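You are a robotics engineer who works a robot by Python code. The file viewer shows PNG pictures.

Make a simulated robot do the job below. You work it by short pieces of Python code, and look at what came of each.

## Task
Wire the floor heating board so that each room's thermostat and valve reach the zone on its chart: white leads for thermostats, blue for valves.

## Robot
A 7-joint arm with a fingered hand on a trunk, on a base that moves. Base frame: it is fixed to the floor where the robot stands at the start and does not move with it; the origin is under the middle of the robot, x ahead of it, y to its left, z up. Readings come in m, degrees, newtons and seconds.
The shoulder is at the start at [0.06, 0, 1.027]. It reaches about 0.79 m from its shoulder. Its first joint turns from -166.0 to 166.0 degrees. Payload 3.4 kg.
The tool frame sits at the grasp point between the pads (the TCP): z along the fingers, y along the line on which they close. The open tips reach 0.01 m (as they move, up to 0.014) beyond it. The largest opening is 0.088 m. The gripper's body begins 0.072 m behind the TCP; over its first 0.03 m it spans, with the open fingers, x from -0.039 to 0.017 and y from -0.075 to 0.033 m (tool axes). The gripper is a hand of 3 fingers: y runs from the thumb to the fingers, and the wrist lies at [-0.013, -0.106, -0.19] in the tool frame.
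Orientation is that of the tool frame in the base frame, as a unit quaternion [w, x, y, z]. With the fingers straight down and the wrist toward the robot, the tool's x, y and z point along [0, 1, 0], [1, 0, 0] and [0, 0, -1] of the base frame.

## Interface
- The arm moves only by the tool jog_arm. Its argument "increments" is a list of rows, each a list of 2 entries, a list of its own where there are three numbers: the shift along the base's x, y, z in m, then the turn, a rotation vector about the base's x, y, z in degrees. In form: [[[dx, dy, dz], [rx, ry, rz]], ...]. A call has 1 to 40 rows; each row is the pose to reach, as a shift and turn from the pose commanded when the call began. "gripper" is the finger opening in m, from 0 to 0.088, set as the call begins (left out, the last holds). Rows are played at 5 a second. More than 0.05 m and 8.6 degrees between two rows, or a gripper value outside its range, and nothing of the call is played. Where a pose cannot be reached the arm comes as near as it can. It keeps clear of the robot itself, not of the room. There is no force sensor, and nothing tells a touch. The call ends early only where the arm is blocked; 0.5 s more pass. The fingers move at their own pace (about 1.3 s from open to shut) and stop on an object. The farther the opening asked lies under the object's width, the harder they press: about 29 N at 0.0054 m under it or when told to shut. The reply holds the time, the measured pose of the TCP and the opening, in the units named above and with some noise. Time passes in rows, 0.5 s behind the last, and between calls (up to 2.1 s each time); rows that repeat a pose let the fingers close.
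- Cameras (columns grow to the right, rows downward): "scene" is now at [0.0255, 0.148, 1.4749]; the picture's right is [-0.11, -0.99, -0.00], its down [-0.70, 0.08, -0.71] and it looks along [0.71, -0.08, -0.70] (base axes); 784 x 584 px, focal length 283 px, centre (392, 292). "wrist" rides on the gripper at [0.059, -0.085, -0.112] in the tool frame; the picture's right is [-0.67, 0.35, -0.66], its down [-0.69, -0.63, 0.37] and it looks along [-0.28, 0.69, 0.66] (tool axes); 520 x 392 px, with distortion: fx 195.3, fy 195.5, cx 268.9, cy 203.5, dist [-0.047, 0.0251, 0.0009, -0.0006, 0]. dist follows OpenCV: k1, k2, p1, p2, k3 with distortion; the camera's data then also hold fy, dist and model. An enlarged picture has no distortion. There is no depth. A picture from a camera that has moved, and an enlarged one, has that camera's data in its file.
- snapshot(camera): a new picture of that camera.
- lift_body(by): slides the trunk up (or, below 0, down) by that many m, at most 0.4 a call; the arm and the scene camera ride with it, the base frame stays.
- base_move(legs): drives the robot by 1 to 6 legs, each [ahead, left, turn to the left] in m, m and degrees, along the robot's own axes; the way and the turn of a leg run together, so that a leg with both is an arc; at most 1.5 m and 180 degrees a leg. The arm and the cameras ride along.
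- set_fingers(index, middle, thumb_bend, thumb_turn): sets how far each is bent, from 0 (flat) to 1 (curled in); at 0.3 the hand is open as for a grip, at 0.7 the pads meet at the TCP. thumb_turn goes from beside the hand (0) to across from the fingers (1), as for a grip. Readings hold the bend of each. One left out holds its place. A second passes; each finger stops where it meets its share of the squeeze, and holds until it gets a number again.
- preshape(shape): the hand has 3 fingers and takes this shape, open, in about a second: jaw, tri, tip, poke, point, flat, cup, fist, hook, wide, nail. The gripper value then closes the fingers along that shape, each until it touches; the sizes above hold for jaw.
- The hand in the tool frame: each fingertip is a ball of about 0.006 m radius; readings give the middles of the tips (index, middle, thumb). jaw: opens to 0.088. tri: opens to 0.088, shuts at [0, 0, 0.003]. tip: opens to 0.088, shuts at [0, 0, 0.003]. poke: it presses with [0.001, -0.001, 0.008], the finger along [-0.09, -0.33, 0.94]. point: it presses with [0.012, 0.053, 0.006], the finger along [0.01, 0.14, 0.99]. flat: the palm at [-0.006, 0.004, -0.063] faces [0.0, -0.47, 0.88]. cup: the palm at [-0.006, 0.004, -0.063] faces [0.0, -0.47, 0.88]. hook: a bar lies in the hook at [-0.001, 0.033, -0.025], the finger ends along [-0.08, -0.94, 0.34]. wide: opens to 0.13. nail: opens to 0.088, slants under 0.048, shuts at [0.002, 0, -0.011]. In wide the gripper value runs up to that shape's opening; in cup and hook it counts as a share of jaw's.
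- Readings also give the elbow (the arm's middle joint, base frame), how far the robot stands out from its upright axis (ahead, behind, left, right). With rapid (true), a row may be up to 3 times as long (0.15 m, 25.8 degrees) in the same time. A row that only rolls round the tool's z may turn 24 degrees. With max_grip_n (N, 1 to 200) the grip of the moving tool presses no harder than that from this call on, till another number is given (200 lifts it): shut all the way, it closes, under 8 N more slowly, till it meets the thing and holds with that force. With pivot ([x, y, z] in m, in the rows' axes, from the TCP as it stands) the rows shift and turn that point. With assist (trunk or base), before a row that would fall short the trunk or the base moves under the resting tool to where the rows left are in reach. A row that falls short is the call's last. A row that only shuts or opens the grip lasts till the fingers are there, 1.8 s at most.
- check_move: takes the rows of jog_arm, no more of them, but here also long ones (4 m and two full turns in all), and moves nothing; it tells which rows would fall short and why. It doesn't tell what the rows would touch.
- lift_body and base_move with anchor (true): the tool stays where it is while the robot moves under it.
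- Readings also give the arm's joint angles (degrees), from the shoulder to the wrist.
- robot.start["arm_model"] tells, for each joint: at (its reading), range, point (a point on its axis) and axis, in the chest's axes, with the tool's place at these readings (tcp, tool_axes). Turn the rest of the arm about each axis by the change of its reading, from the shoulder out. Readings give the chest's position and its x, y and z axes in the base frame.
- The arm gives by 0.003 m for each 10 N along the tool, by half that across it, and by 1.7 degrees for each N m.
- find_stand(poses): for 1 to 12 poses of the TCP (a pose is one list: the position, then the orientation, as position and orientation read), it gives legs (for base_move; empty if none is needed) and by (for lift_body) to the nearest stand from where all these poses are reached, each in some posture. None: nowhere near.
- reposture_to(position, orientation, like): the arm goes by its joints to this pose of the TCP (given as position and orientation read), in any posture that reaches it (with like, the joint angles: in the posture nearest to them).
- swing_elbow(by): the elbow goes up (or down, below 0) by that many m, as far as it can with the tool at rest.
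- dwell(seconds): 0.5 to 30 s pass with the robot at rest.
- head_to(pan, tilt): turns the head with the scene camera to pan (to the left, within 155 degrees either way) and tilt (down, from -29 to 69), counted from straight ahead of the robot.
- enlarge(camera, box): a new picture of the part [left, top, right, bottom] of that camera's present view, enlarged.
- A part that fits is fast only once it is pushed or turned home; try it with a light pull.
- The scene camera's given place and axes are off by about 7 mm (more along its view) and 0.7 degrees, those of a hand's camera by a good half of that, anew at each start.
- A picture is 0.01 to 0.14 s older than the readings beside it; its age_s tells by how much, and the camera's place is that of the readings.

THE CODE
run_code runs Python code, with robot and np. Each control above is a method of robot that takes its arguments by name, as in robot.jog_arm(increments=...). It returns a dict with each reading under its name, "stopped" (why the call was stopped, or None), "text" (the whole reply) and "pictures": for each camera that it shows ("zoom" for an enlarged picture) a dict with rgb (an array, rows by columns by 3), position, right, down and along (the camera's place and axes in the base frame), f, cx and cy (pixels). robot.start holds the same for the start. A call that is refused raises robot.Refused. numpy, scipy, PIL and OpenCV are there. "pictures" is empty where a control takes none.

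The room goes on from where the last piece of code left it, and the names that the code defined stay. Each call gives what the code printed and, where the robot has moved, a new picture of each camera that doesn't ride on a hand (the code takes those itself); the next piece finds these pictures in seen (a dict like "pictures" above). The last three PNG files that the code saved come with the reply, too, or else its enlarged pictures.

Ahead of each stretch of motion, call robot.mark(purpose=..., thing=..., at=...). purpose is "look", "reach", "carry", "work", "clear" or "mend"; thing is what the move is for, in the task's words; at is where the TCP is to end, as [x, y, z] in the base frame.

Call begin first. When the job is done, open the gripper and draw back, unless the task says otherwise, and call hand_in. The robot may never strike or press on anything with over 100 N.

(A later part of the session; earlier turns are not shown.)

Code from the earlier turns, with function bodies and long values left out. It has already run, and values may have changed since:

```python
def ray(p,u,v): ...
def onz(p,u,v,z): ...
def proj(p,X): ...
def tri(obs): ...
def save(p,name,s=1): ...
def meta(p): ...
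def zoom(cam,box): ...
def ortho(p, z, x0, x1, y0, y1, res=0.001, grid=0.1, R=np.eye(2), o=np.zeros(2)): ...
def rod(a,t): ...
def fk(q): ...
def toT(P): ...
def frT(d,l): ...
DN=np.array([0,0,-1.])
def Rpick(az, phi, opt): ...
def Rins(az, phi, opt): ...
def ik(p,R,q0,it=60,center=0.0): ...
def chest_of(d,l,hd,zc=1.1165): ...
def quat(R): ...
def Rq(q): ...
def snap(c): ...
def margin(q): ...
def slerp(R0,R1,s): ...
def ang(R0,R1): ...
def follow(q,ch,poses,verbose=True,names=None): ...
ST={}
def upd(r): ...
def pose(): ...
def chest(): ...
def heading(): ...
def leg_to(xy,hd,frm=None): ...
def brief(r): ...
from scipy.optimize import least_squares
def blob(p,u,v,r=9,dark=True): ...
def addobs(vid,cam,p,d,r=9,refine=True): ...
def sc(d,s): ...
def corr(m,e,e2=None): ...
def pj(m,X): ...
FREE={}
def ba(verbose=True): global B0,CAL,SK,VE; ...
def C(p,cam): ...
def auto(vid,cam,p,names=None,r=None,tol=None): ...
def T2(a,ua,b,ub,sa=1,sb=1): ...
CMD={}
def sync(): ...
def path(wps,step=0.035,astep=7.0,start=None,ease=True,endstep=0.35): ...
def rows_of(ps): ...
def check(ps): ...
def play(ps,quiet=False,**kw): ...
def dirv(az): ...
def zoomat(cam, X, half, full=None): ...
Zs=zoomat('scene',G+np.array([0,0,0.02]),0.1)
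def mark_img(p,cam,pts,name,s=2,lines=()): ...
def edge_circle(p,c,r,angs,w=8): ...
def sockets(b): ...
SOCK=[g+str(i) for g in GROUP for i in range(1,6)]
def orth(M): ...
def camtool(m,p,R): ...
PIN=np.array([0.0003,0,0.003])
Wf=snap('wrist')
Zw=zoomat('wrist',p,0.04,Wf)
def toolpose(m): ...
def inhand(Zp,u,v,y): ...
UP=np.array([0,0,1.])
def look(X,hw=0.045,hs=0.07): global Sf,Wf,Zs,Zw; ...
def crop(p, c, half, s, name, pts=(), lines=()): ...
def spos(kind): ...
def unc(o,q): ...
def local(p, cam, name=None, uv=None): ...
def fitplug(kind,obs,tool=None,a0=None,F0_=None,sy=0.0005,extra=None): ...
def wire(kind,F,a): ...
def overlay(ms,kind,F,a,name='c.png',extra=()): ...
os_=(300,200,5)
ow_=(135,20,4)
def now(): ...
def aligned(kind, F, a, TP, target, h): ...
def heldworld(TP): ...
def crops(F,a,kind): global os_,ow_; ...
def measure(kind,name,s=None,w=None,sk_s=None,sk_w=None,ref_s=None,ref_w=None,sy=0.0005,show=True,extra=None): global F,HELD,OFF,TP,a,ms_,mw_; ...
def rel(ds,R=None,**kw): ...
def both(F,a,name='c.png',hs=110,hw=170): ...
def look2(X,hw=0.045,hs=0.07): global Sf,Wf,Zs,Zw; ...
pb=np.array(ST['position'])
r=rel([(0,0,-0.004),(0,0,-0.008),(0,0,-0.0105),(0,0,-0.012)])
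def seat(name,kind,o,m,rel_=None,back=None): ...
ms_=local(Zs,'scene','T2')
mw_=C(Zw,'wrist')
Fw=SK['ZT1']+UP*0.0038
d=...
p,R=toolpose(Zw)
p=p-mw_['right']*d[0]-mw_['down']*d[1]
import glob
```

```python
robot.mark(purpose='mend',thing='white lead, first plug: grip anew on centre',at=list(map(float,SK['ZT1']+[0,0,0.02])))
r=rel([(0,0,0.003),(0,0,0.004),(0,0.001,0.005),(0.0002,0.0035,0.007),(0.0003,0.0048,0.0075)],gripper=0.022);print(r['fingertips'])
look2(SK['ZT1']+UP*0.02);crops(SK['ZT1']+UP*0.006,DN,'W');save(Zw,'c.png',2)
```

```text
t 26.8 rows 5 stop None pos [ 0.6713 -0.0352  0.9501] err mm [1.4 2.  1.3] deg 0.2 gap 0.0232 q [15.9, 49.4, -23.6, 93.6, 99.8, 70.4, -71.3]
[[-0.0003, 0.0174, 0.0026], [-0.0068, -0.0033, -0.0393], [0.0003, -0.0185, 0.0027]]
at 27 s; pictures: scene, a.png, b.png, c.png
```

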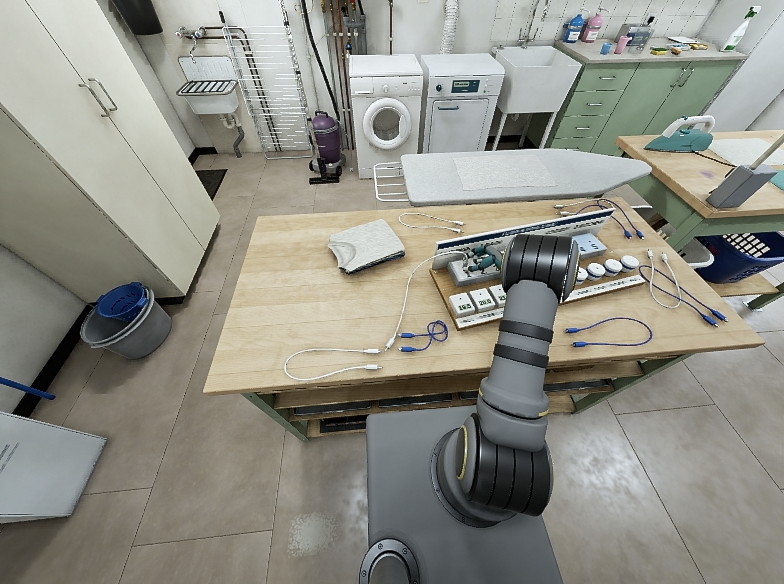

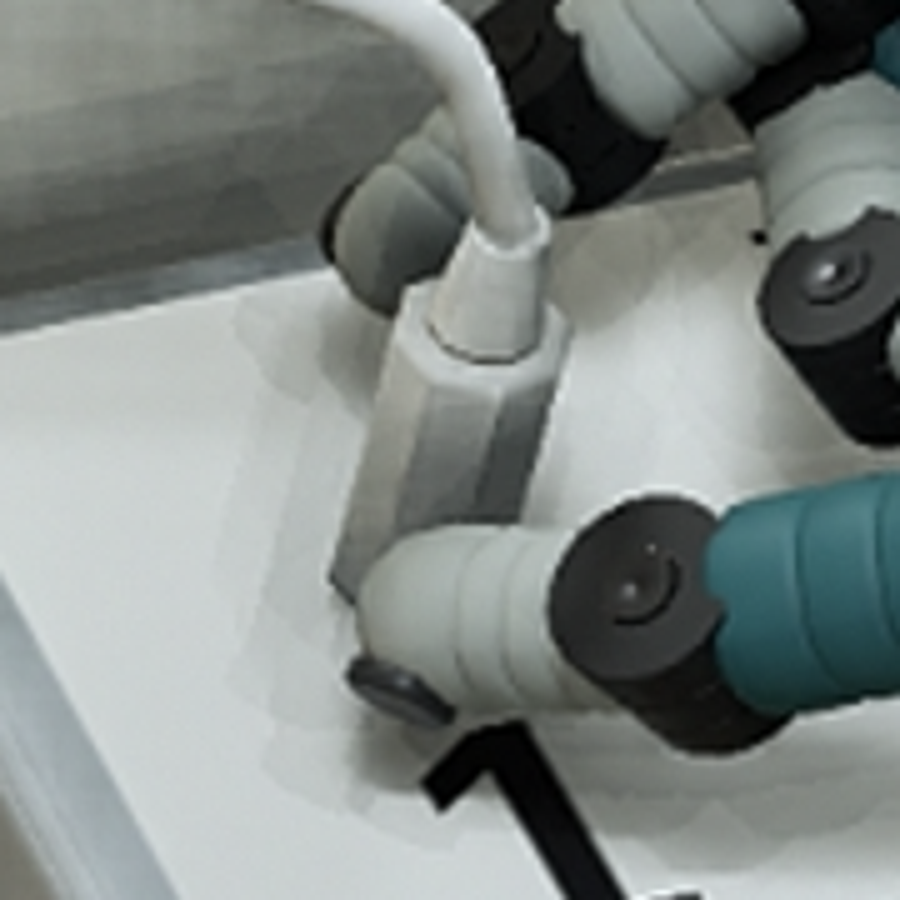

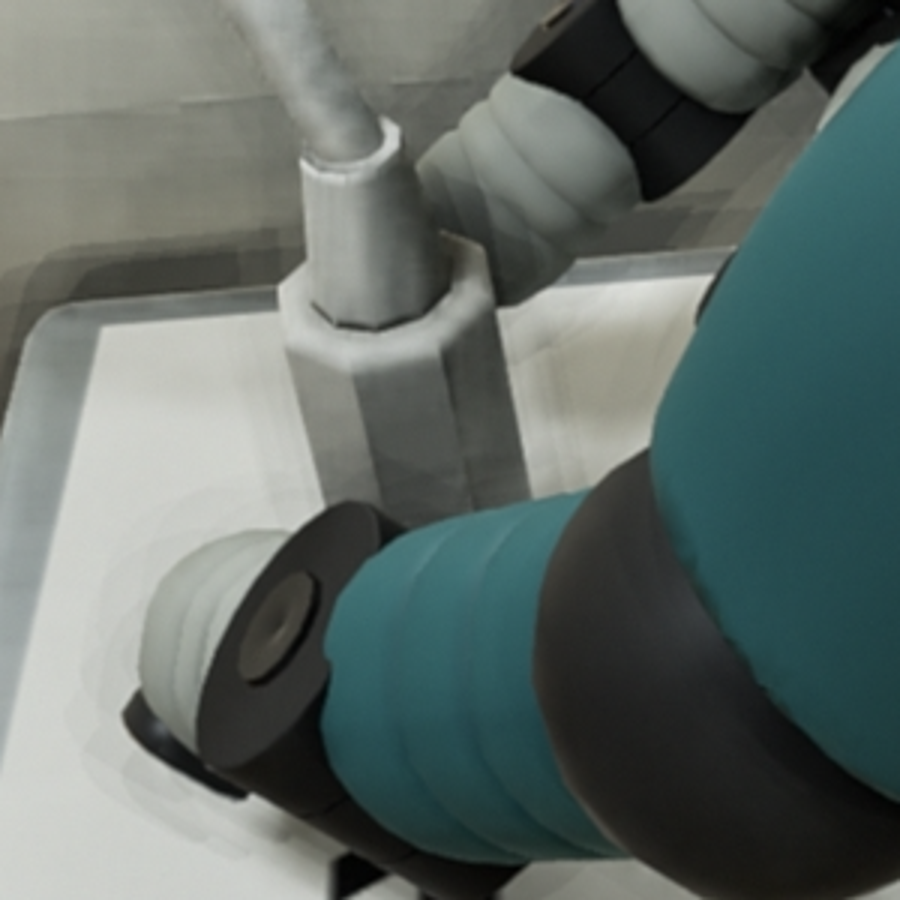

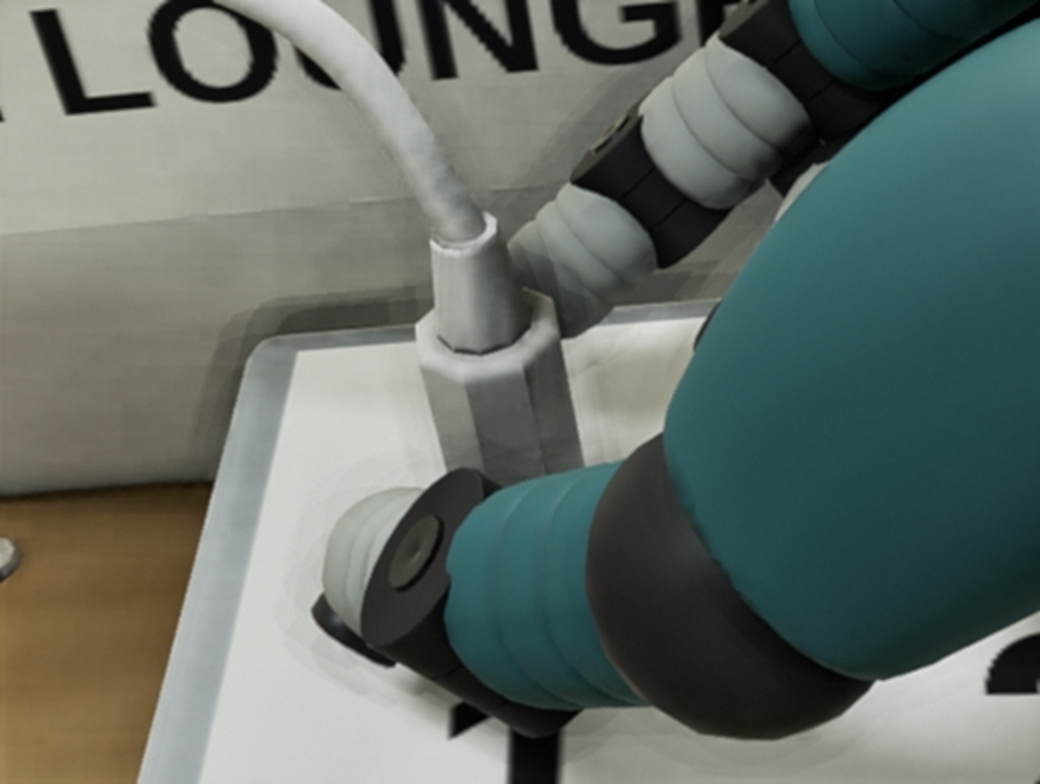

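```python
ms_=local(Zs,'scene','T2');seat('ZT1','W',os_,ms_,(511,228),(487,325))
def pinch_offset(Fw,pts):
    mw_=C(Zw,'wrist')
    d=np.mean([(unc(ow_,q)-pj(mw_,Fw+UP*s))*((Fw+UP*s-mw_['position'])@mw_['along'])/mw_['f'] for q,s in pts],0);print('shift mm',d*1000)
    p,R=toolpose(Zw);p=p-mw_['right']*d[0]-mw_['down']*d[1];return p,R
p,R=pinch_offset(SK['ZT1']+UP*0.0038,[((351,148),0.036),((383,283),0.026)])
print('pinch - socket',(p+R@PIN-SK['ZT1'])*1000)
ft=np.array(ST['fingertips'])
crop(Zs,np.array(os_[:2])+90,90,5,'a.png',pts=[pj(ms_,p+R@ft[0]),pj(ms_,p+R@ft[2])],lines=[[pj(ms_,p+R@ft[i])+0.006*ms_['f']/((p-ms_['position'])@ms_['along'])*np.array([np.cos(t),np.sin(t)]) for t in np.linspace(0,6.29,30)] for i in (0,2)]);
```

```text
scene socket shift mm [0.2639 0.2176]
ZT1 face above socket mm [('rel', np.float64(1.75), array([2.6, 0.8])), ('back', np.float64(2.12), array([1.6, 0.5]))]
shift mm [-1.7866  1.4434]
pinch - socket [-0.0507  1.6035 19.578 ]
at 27 s; pictures: a.png
```

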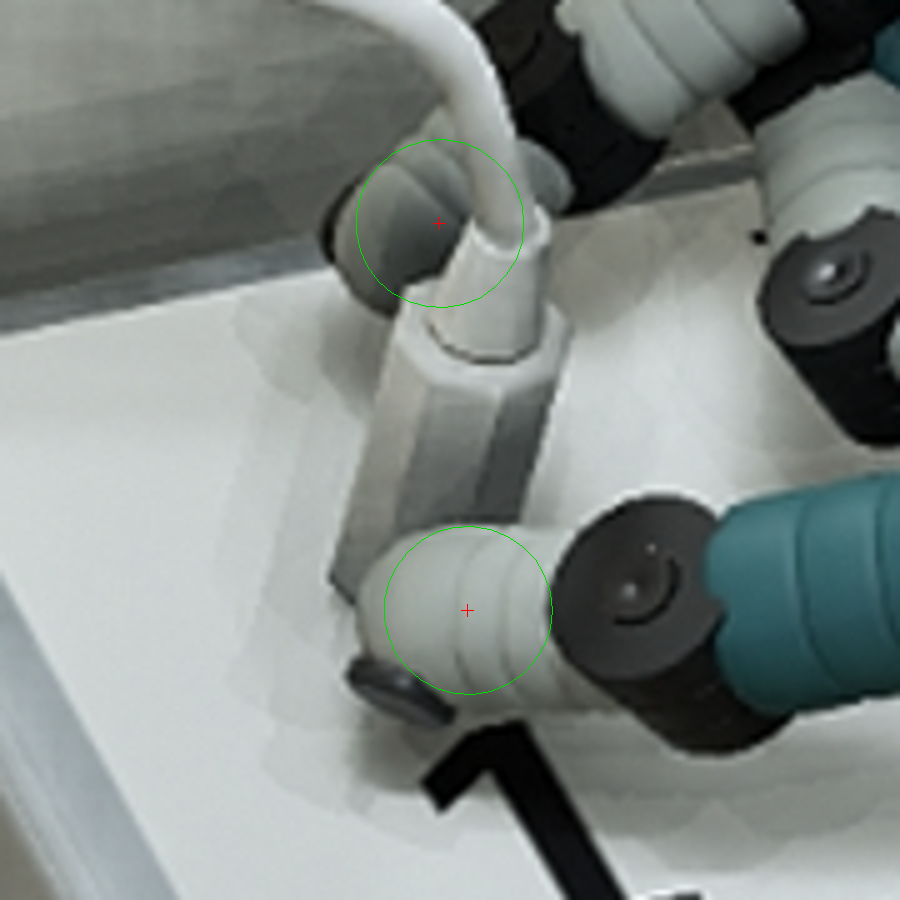

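```python
robot.mark(purpose='work',thing='white lead, first plug: push home in thermostat socket 1',at=list(map(float,SK['ZT1']+[0,0,0.017])))
r=rel([(0,-0.0005,0)]*3,gripper=0.0,max_grip_n=200);print(r['fingertips'])
pb=np.array(r['position'])
r=rel([(0,0,-0.002),(0,0,-0.004),(0,0,-0.006),(0,0,-0.007)]);print((np.array(r['position'])-pb)*1000,r['fingertips'])
look2(SK['ZT1']+UP*0.02);crops(SK['ZT1']+UP*0.006,DN,'W')
```

```text
t 28.9 rows 3 stop None pos [ 0.6707 -0.0368  0.9479] err mm [ 0.8  0.9 -0.9] deg 0.1 gap 0.0088 q [16.0, 49.5, -23.6, 93.6, 99.7, 70.4, -71.3]
[[0.0038, 0.009, 0.0026], [-0.0069, -0.0031, -0.0478], [0.0017, -0.01, 0.0034]]
t 30.2 rows 4 stop None pos [ 0.6721 -0.0349  0.9464] err mm [2.2 2.8 4.6] deg 0.4 gap 0.0077 q [16.3, 50.3, -23.2, 93.1, 100.2, 70.6, -72.0]
[ 1.4  1.9 -1.5] [[0.0015, 0.0088, 0.0038], [-0.0073, -0.001, -0.0499], [0.003, -0.0082, 0.0022]]
at 30 s; pictures: scene, a.png, b.png
```

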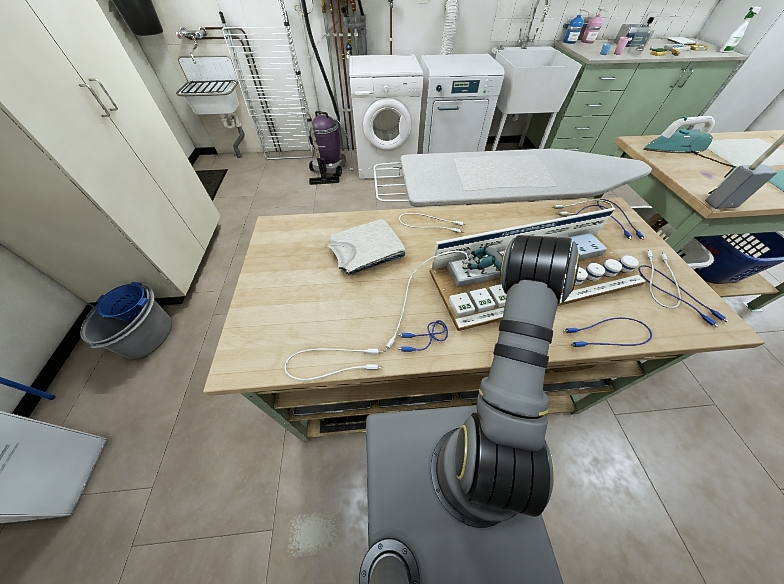

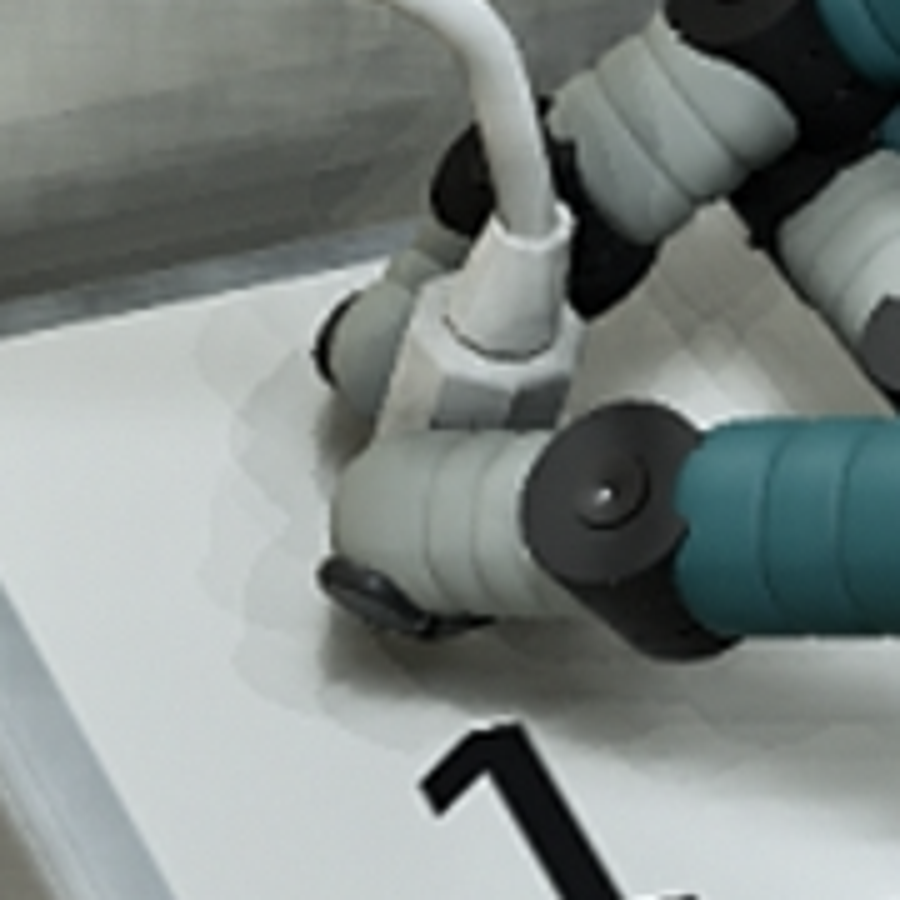

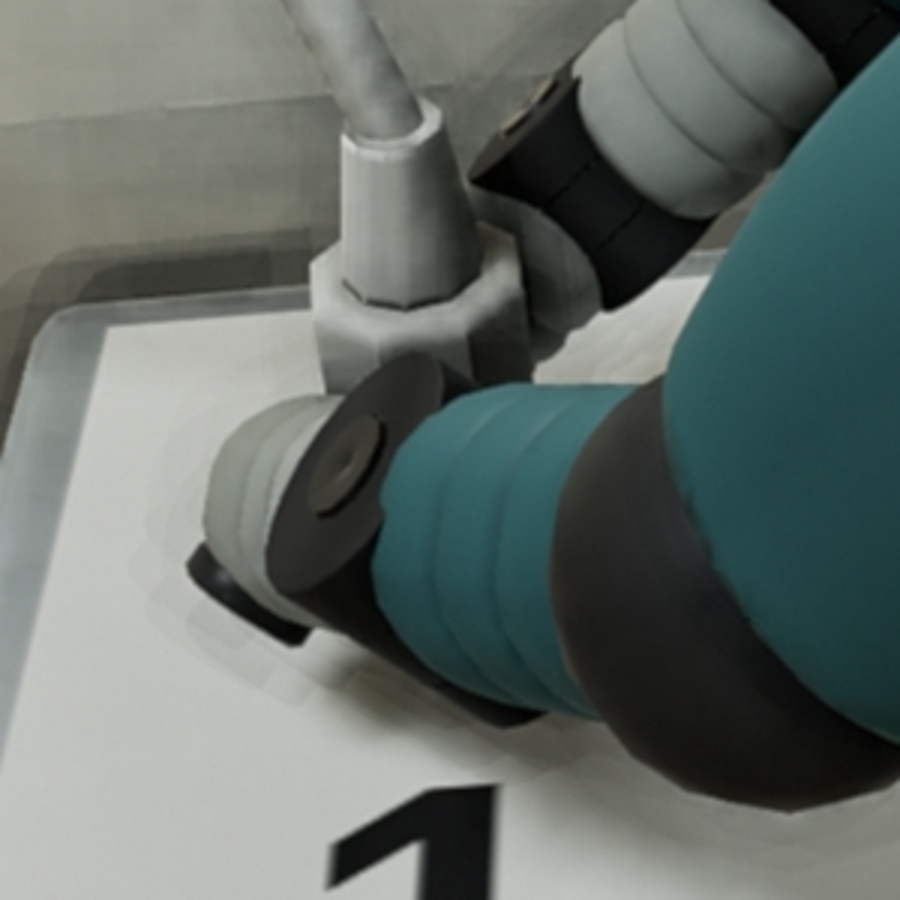

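```python
ms_=local(Zs,'scene','T2');seat('ZT1','W',os_,ms_,(530,222),(503,322))
Zq=zoomat('wrist',SK['T1']*0.5+SK['ZT1']*0.5,0.12,Wf);mark_img(Zq,'wrist',[SK[n] for n in SOCK]+[FREE['screw1']],'a.png')
mw_=C(Zw,'wrist')
for n,qs,qw in [('rel',(530,222),(391,124)),('back',(503,322),(414,262))]:
    X,e=tri([(ms_,*unc(os_,qs)),(mw_,*unc(ow_,qw))]);print(n,(X-SK['ZT1'])*1000,e)
```

```text
scene socket shift mm [0.2003 0.2788]
ZT1 face above socket mm [('rel', np.float64(3.24), array([-0.9, -0.3])), ('back', np.float64(3.27), array([-1.5, -0.5]))]
rel [ 0.0531 -0.3194 39.2932] [0.00012970948571506042, 0.00012970948571500862]
back [-0.5619 -0.4318 30.0013] [0.00021564249478929557, 0.00021564249478896066]
at 30 s; pictures: a.png
```

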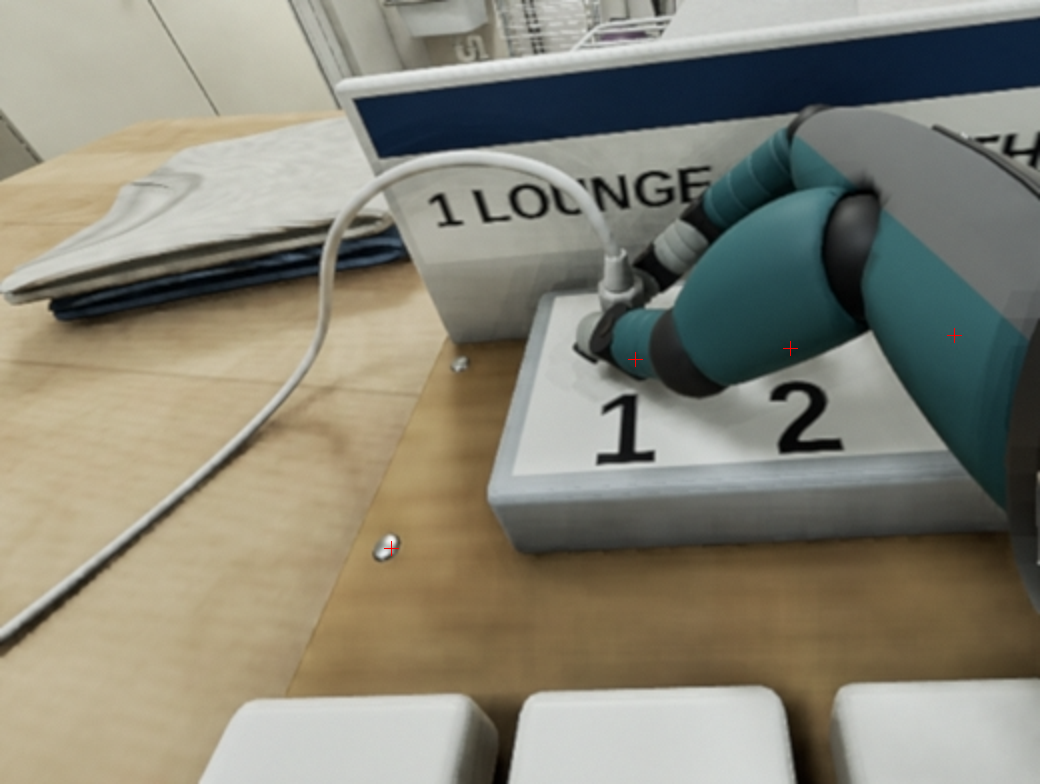

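```python
robot.mark(purpose='work',thing='white lead, first plug: try it with a light pull',at=list(map(float,SK['ZT1']+[0,0,0.022])))
pb=np.array(ST['position'])
r=rel([(0.0003,0.001,0.003),(0.0005,0.002,0.0055),(0.0005,0.002,0.0075),(0.0005,0.002,0.0085)]);print((np.array(r['position'])-pb)*1000,r['fingertips'])
look2(SK['ZT1']+UP*0.02);crops(SK['ZT1']+UP*0.006,DN,'W')
```

```text
t 31.2 rows 4 stop None pos [ 0.6712 -0.0331  0.9492] err mm [ 0.8  2.6 -1.1] deg 0.1 gap 0.0076 q [15.9, 49.3, -23.3, 93.8, 99.8, 70.1, -71.5]
[-0.9  1.8  2.8] [[0.001, 0.0096, 0.0025], [-0.0073, -0.001, -0.0499], [0.0009, -0.0073, 0.0012]]
at 31 s; pictures: scene, a.png, b.png
```

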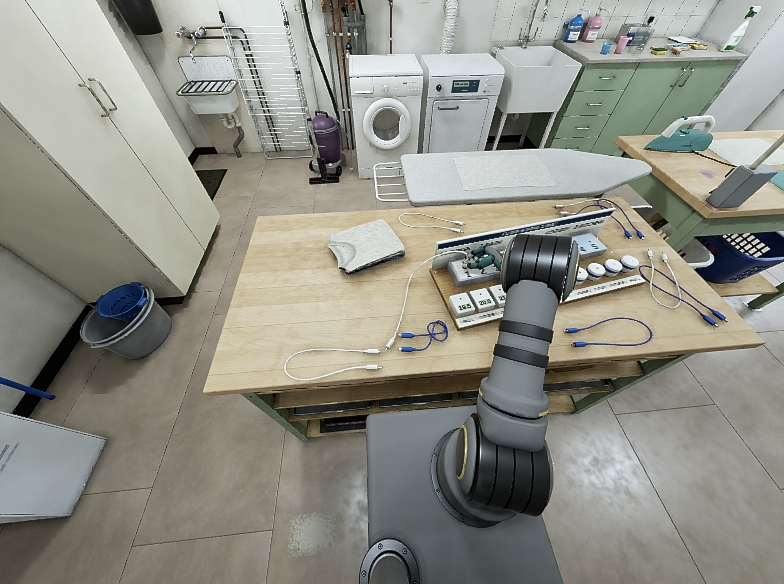

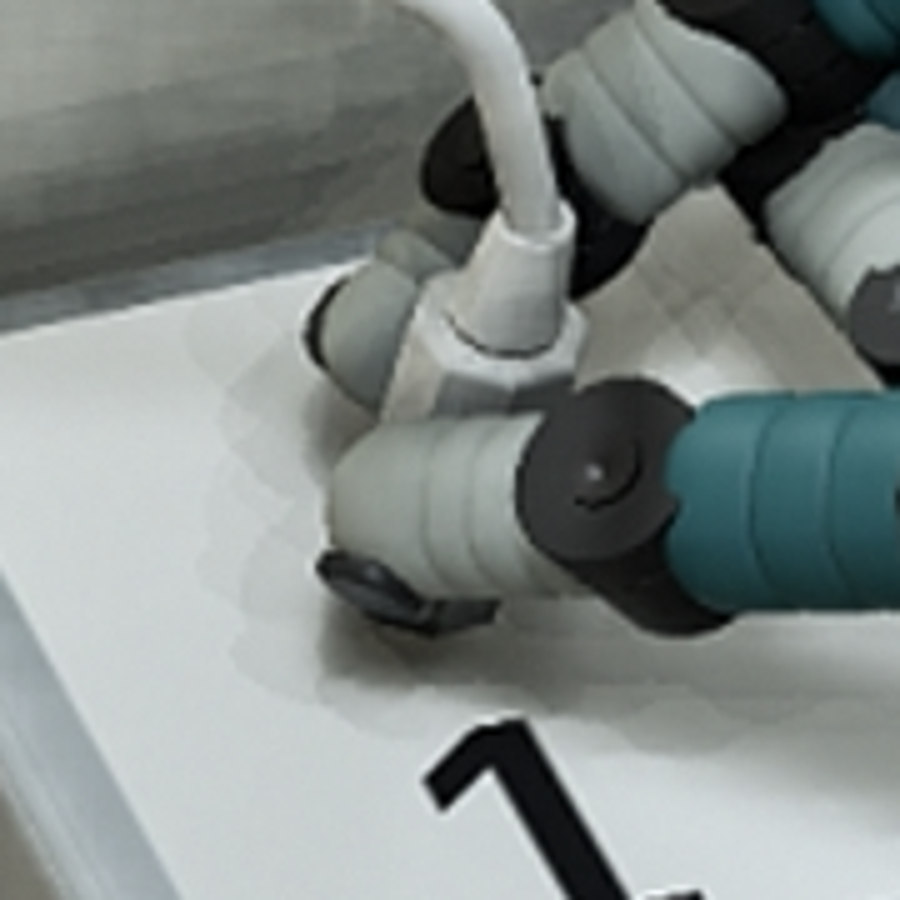

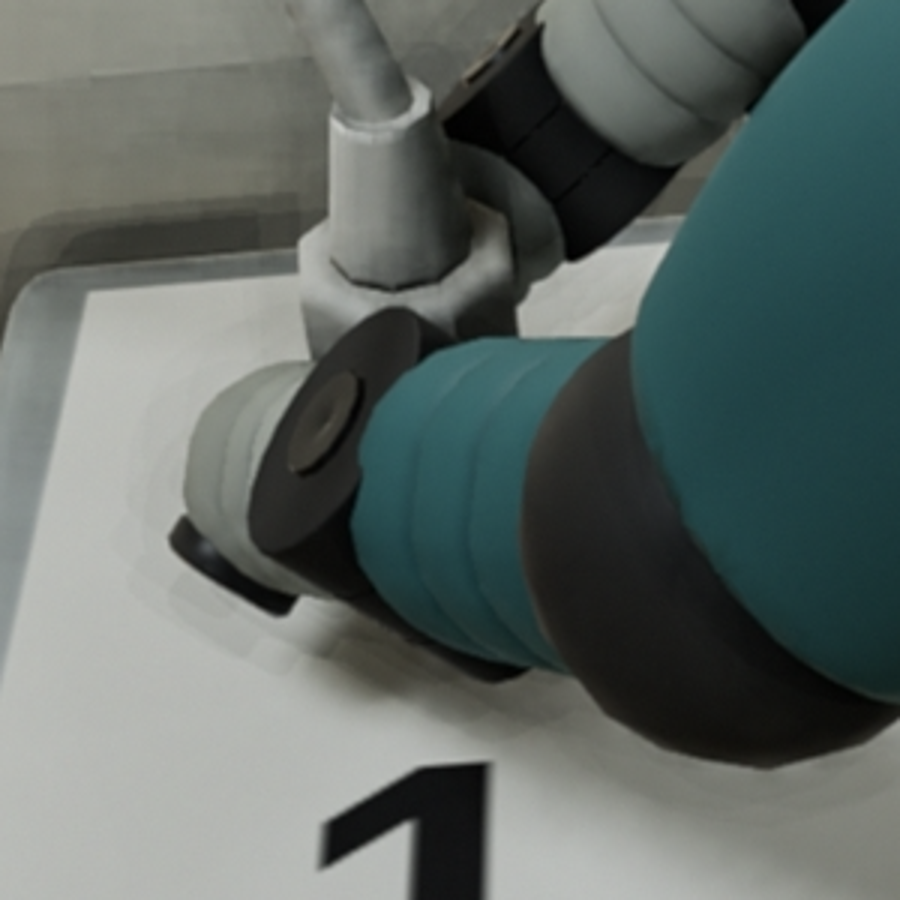

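```python
robot.mark(purpose='work',thing='white lead, first plug: push home in thermostat socket 1',at=list(map(float,SK['ZT1']+[0,0,0.017])))
pb=np.array(ST['position'])
r=rel([(0,0.0003,-0.003),(0,0.0006,-0.006),(0,0.001,-0.009),(0,0.0015,-0.0115)]);print((np.array(r['position'])-pb)*1000,r['fingertips'])
look2(SK['ZT1']+UP*0.02);crops(SK['ZT1']+UP*0.006,DN,'W')
```

```text
t 32.4 rows 4 stop None pos [ 0.6698 -0.0277  0.9422] err mm [-0.6  6.5  3.4] deg 0.5 gap 0.0082 q [15.9, 50.3, -22.6, 93.7, 100.7, 70.0, -72.7]
[-1.4  5.4 -7. ] [[0.0022, 0.0046, 0.0001], [-0.0073, -0.001, -0.0499], [0.0042, -0.003, 0.0001]]
at 32 s; pictures: scene, a.png, b.png
```

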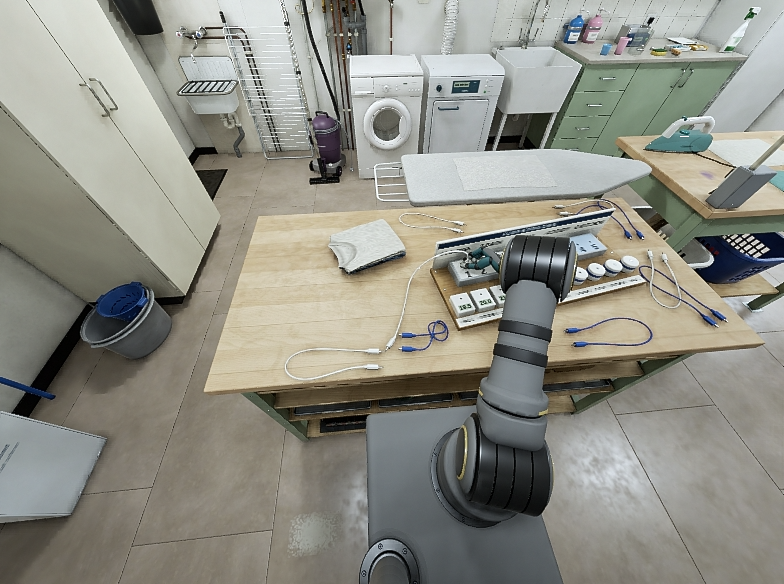

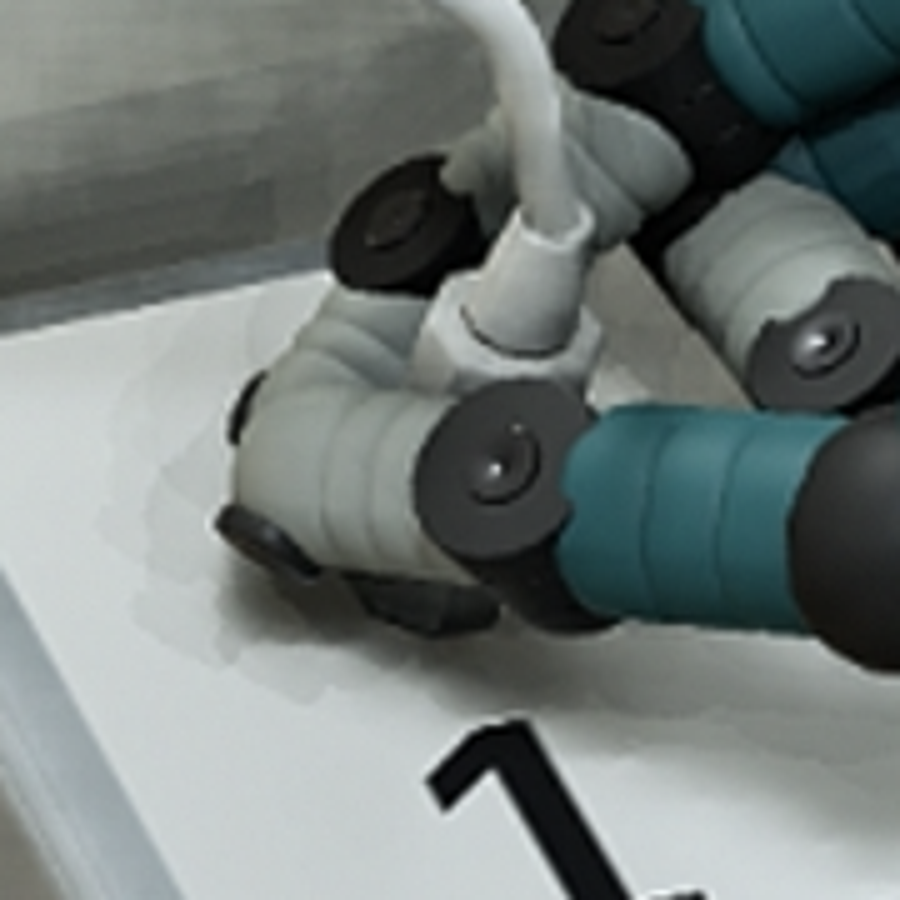

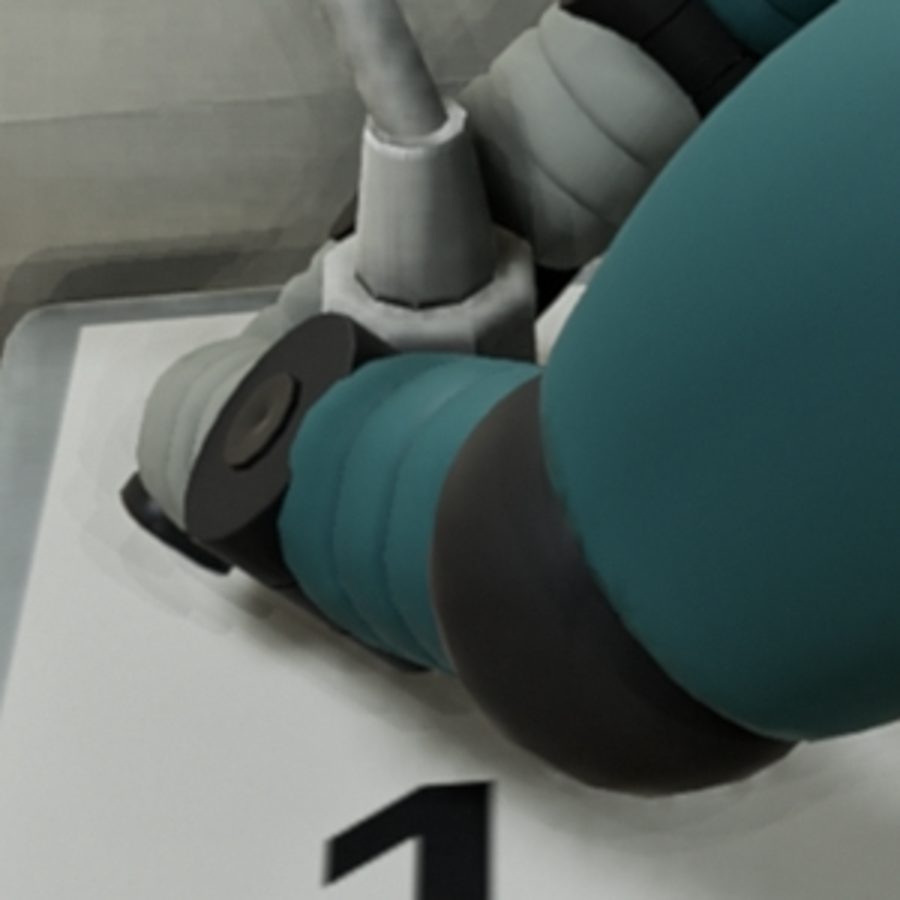

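```python
robot.mark(purpose='clear',thing='white lead, first plug',at=list(map(float,SK['ZT1']+[0,-0.03,0.045])))
z=CMD['R'][:,2]
r=rel([(0,0,0.003),(0,0,0.005),np.array([0,0,0.007])-z*0.008,np.array([0,0,0.008])-z*0.02,np.array([0,0,0.008])-z*0.03],gripper=0.024);print(r['fingertips'])
look2(SK['ZT1']+UP*0.02,hw=0.035);crops(SK['ZT1']+UP*0.006,DN,'W');save(Zw,'c.png',2)
```

```text
t 34.0 rows 5 stop None pos [ 0.6733 -0.0577  0.9642] err mm [ 1.5  0.6 -0.4] deg 0.1 gap 0.0239 q [18.3, 48.9, -24.5, 91.1, 96.9, 72.4, -68.7]
[[-0.0011, 0.0194, 0.0031], [-0.007, -0.0027, -0.0409], [-0.0004, -0.0191, 0.0025]]
at 34 s; pictures: scene, a.png, b.png, c.png
```

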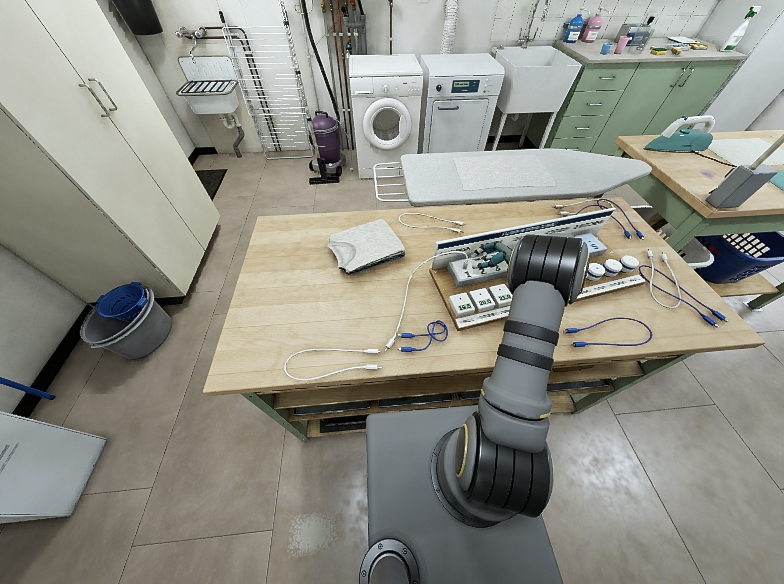

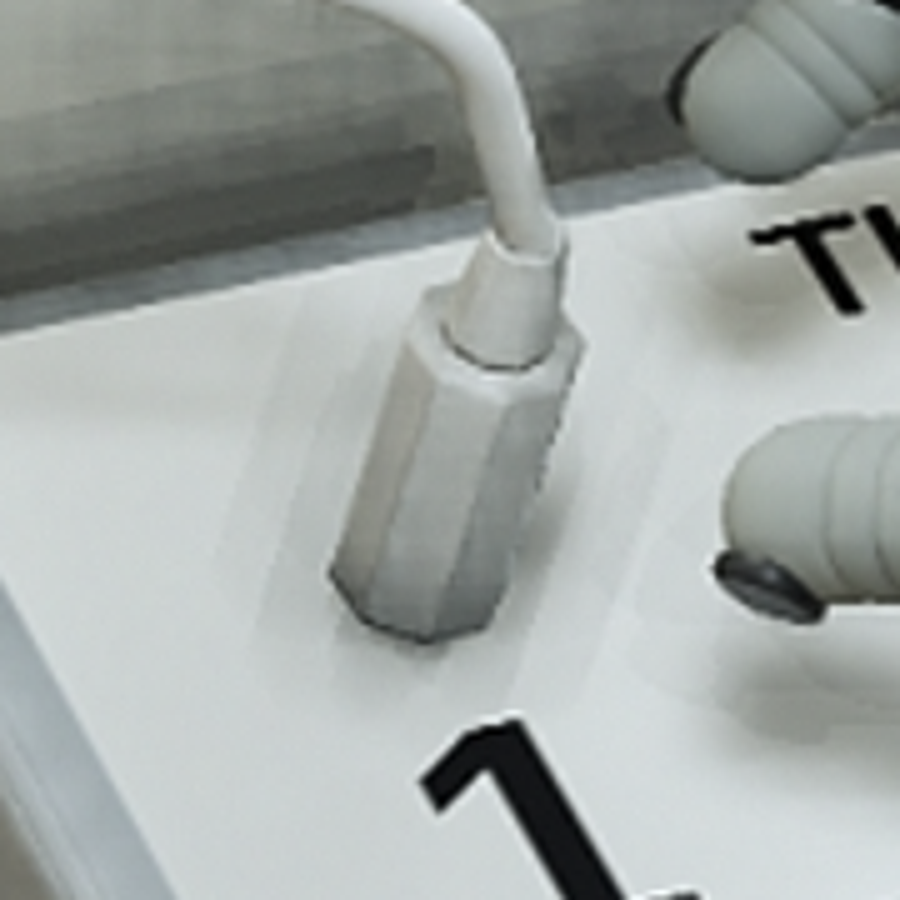

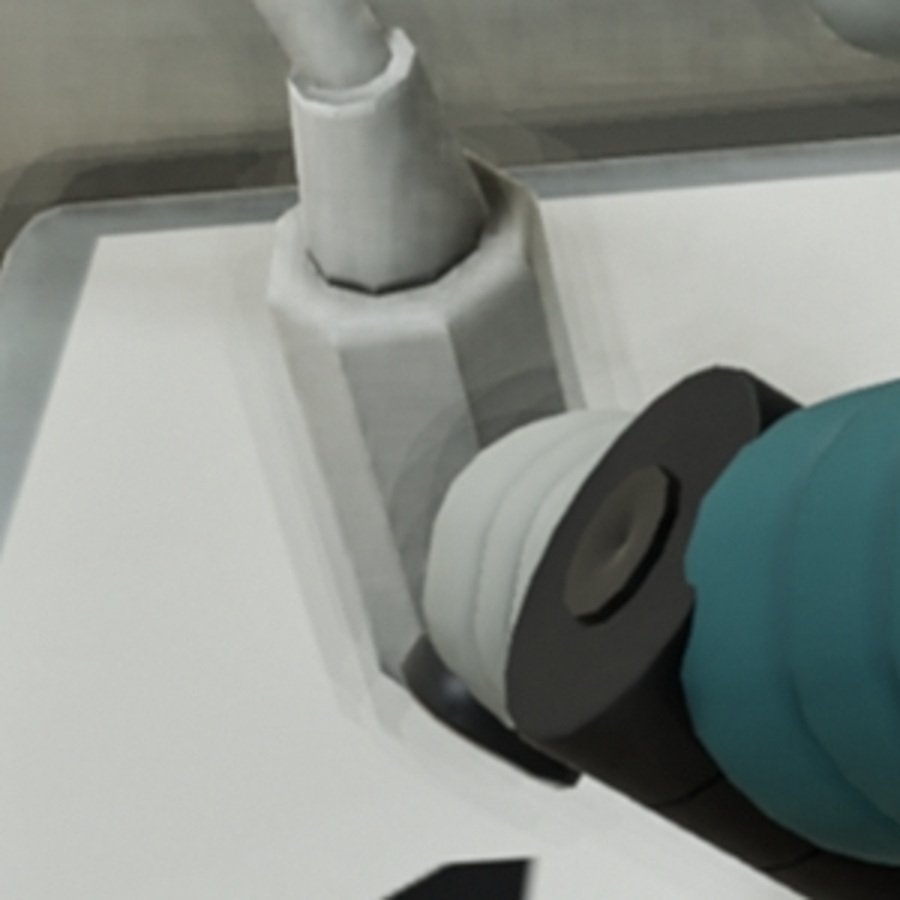

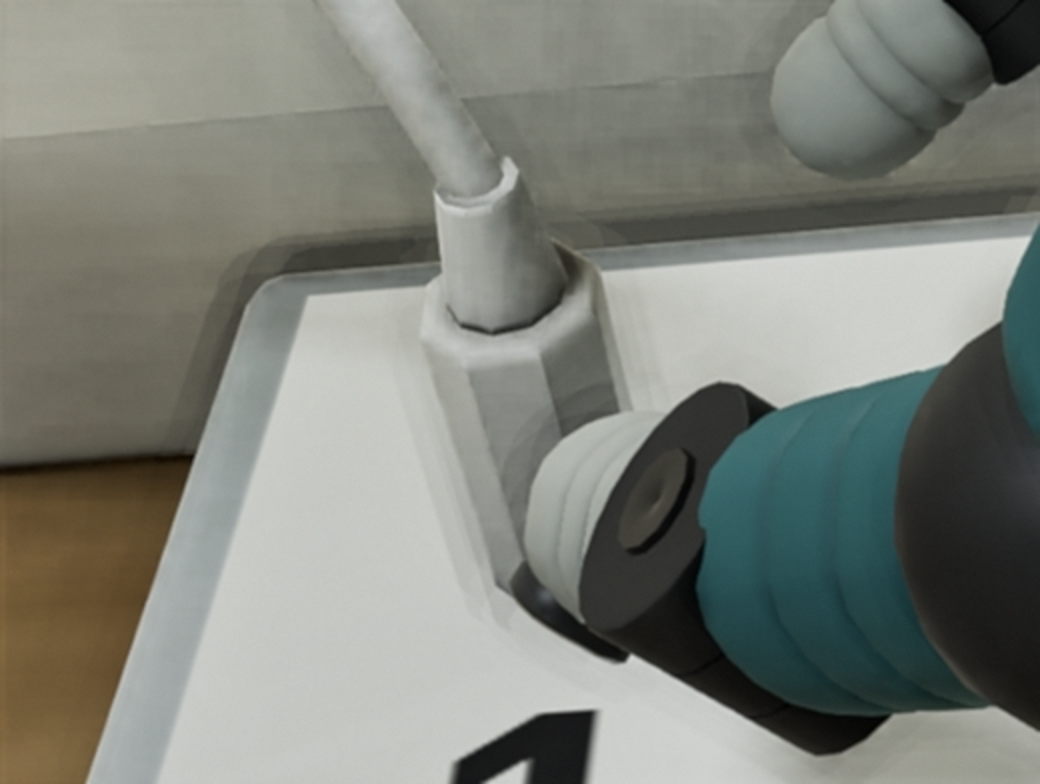

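```python
ms_=local(Zs,'scene','T2');seat('ZT1','W',os_,ms_,(527,238),(500,332))
print('socket px',(pj(ms_,SK['ZT1'])-os_[:2])*5)
cor=[unc(os_,q) for q in [(331,573),(360,621),(430,643),(491,627)]]
def rr(x):
    return np.concatenate([pj(ms_,SK['ZT1']+np.array([x[2]*np.cos(x[1]+k*np.pi/4),x[2]*np.sin(x[1]+k*np.pi/4),x[0]]))-c for k,c in enumerate(cor)])
f=least_squares(rr,[0.002,2.0,0.0065],x_scale=[1e-3,.1,1e-3]);print(f.x,f.fun)
mw_=C(Zw,'wrist')
for n,qs,qw in [('rel',(527,238),(352,68)),('back',(500,332),(399,230))]:
    X,e=tri([(ms_,*unc(os_,qs)),(mw_,*unc(ow_,qw))]);print(n,(X-SK['ZT1'])*1000,e)
crop(Zs,np.array(os_[:2])+90,90,5,'a.png',pts=[pj(ms_,SK['ZT1'])],lines=[[pj(ms_,SK['ZT1']+np.array([f.x[2]*np.cos(f.x[1]+k*np.pi/4),f.x[2]*np.sin(f.x[1]+k*np.pi/4),0])) for k in range(9)]]);
```

```text
scene socket shift mm [0.254  0.2087]
ZT1 face above socket mm [('rel', np.float64(1.38), array([-1.1, -0.3])), ('back', np.float64(1.94), array([-1.5, -0.4]))]
socket px [411.2705 596.5581]
[0.0022 1.7229 0.0065] [-0.7168  0.1033  0.2865  0.0705 -0.2691 -0.0566 -0.327  -0.4296]
rel [ 0.1919 -0.3258 37.9256] [0.0005931505839289121, 0.0005931505839287019]
back [ 0.0914 -0.4032 28.5115] [0.0005624724929456782, 0.0005624724929458107]
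at 34 s; pictures: a.png
```

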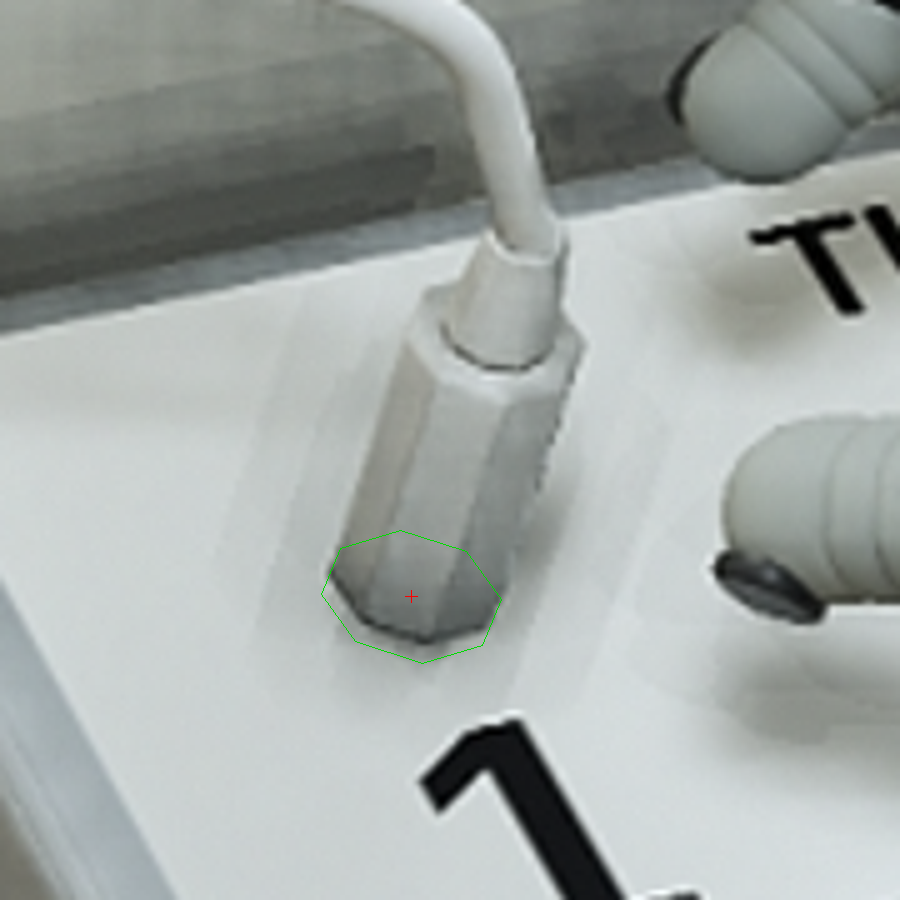

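```python
p,R=pinch_offset(SK['ZT1']+UP*0.002,[((352,68),0.036),((399,230),0.026)])
print('pinch - socket',(p+R@PIN-SK['ZT1'])*1000, 'readings',(pose()[0]+R@PIN-SK['ZT1'])*1000,'cam',(toolpose(Zw)[0]+R@PIN-SK['ZT1'])*1000)
ft=np.array(ST['fingertips'])
def circ(m,X,r=0.006): return [pj(m,X)+r*m['f']/((X-m['position'])@m['along'])*np.array([np.cos(t),np.sin(t)]) for t in np.linspace(0,6.29,30)]
crop(Zs,np.array(os_[:2])+[130,70],90,5,'a.png',lines=[circ(ms_,p+R@ft[i]) for i in (0,2)]);
p2=toolpose(Zw)[0];crop(Zw,(330,190),190,2,'b.png',lines=[circ(mw_,p2+R@ft[i]) for i in (0,2)]);
```

```text
shift mm [ 0.4221 -0.7434]
pinch - socket [  2.2913 -18.9871  32.2602] readings [  2.5895 -19.4899  33.602 ] cam [  2.8975 -19.2327  32.8107]
at 34 s; pictures: a.png, b.png
```

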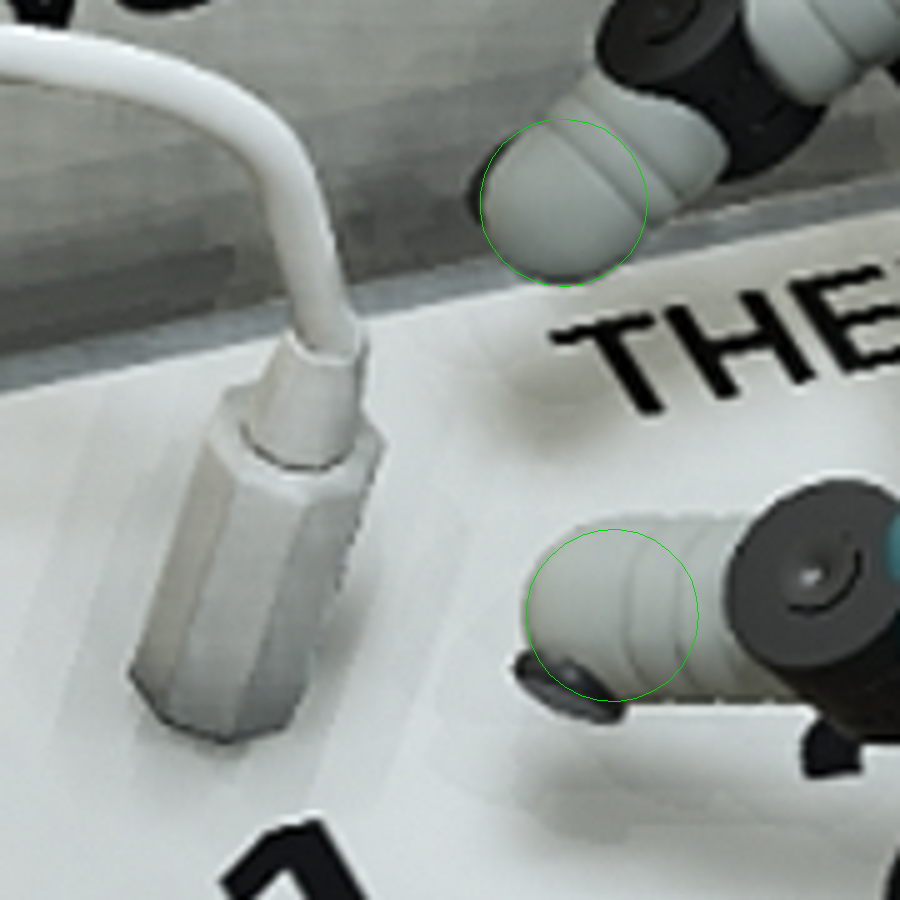

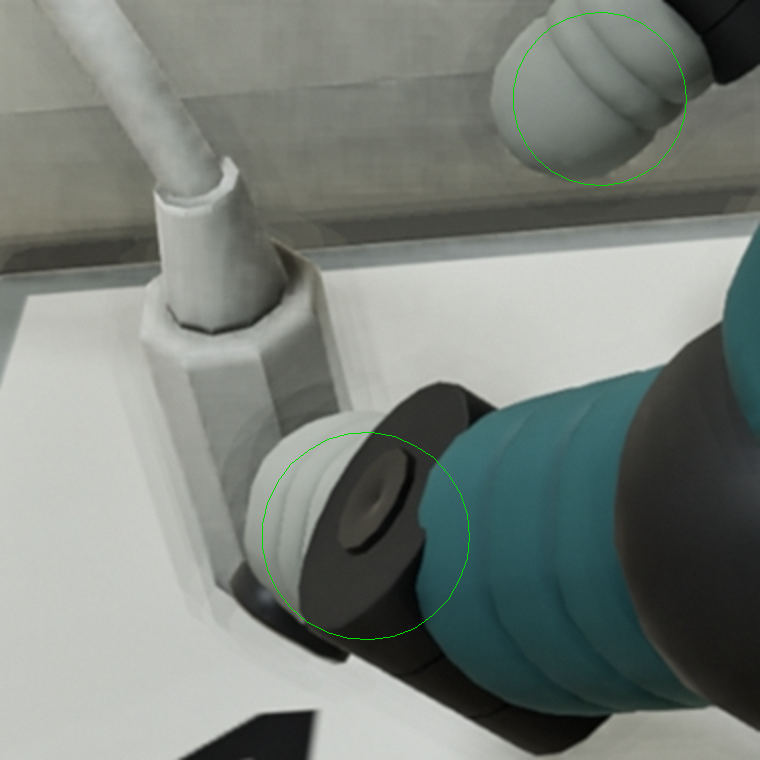

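```python
robot.mark(purpose='work',thing='white lead, first plug: press home on its shoulder',at=list(map(float,SK['ZT1']+[0,0,0.034])))
r=rel([(-0.001,0.006,0.002),(-0.002,0.014,0.0035),(-0.0023,0.0185,0.0035)],gripper=0.017)
r=rel([(0,0,0)]*2,gripper=0.007);print(r['fingertips'])
look2(SK['ZT1']+UP*0.025);crops(SK['ZT1']+UP*0.012,DN,'W')
```

```text
t 35.3 rows 3 stop None pos [ 0.6704 -0.0384  0.9681] err mm [ 0.9  1.4 -0. ] deg 0.1 gap 0.0157 q [16.3, 46.6, -23.7, 94.1, 97.7, 70.4, -69.3]
t 36.7 rows 2 stop None pos [ 0.6697 -0.0387  0.9684] err mm [0.2 1.1 0.3] deg 0.1 gap 0.0071 q [16.3, 46.6, -23.7, 94.1, 97.6, 70.4, -69.2]
[[0.0018, 0.0054, 0.0032], [-0.007, -0.0033, -0.0462], [0.0009, -0.0073, 0.0011]]
at 37 s; pictures: scene, a.png, b.png
```

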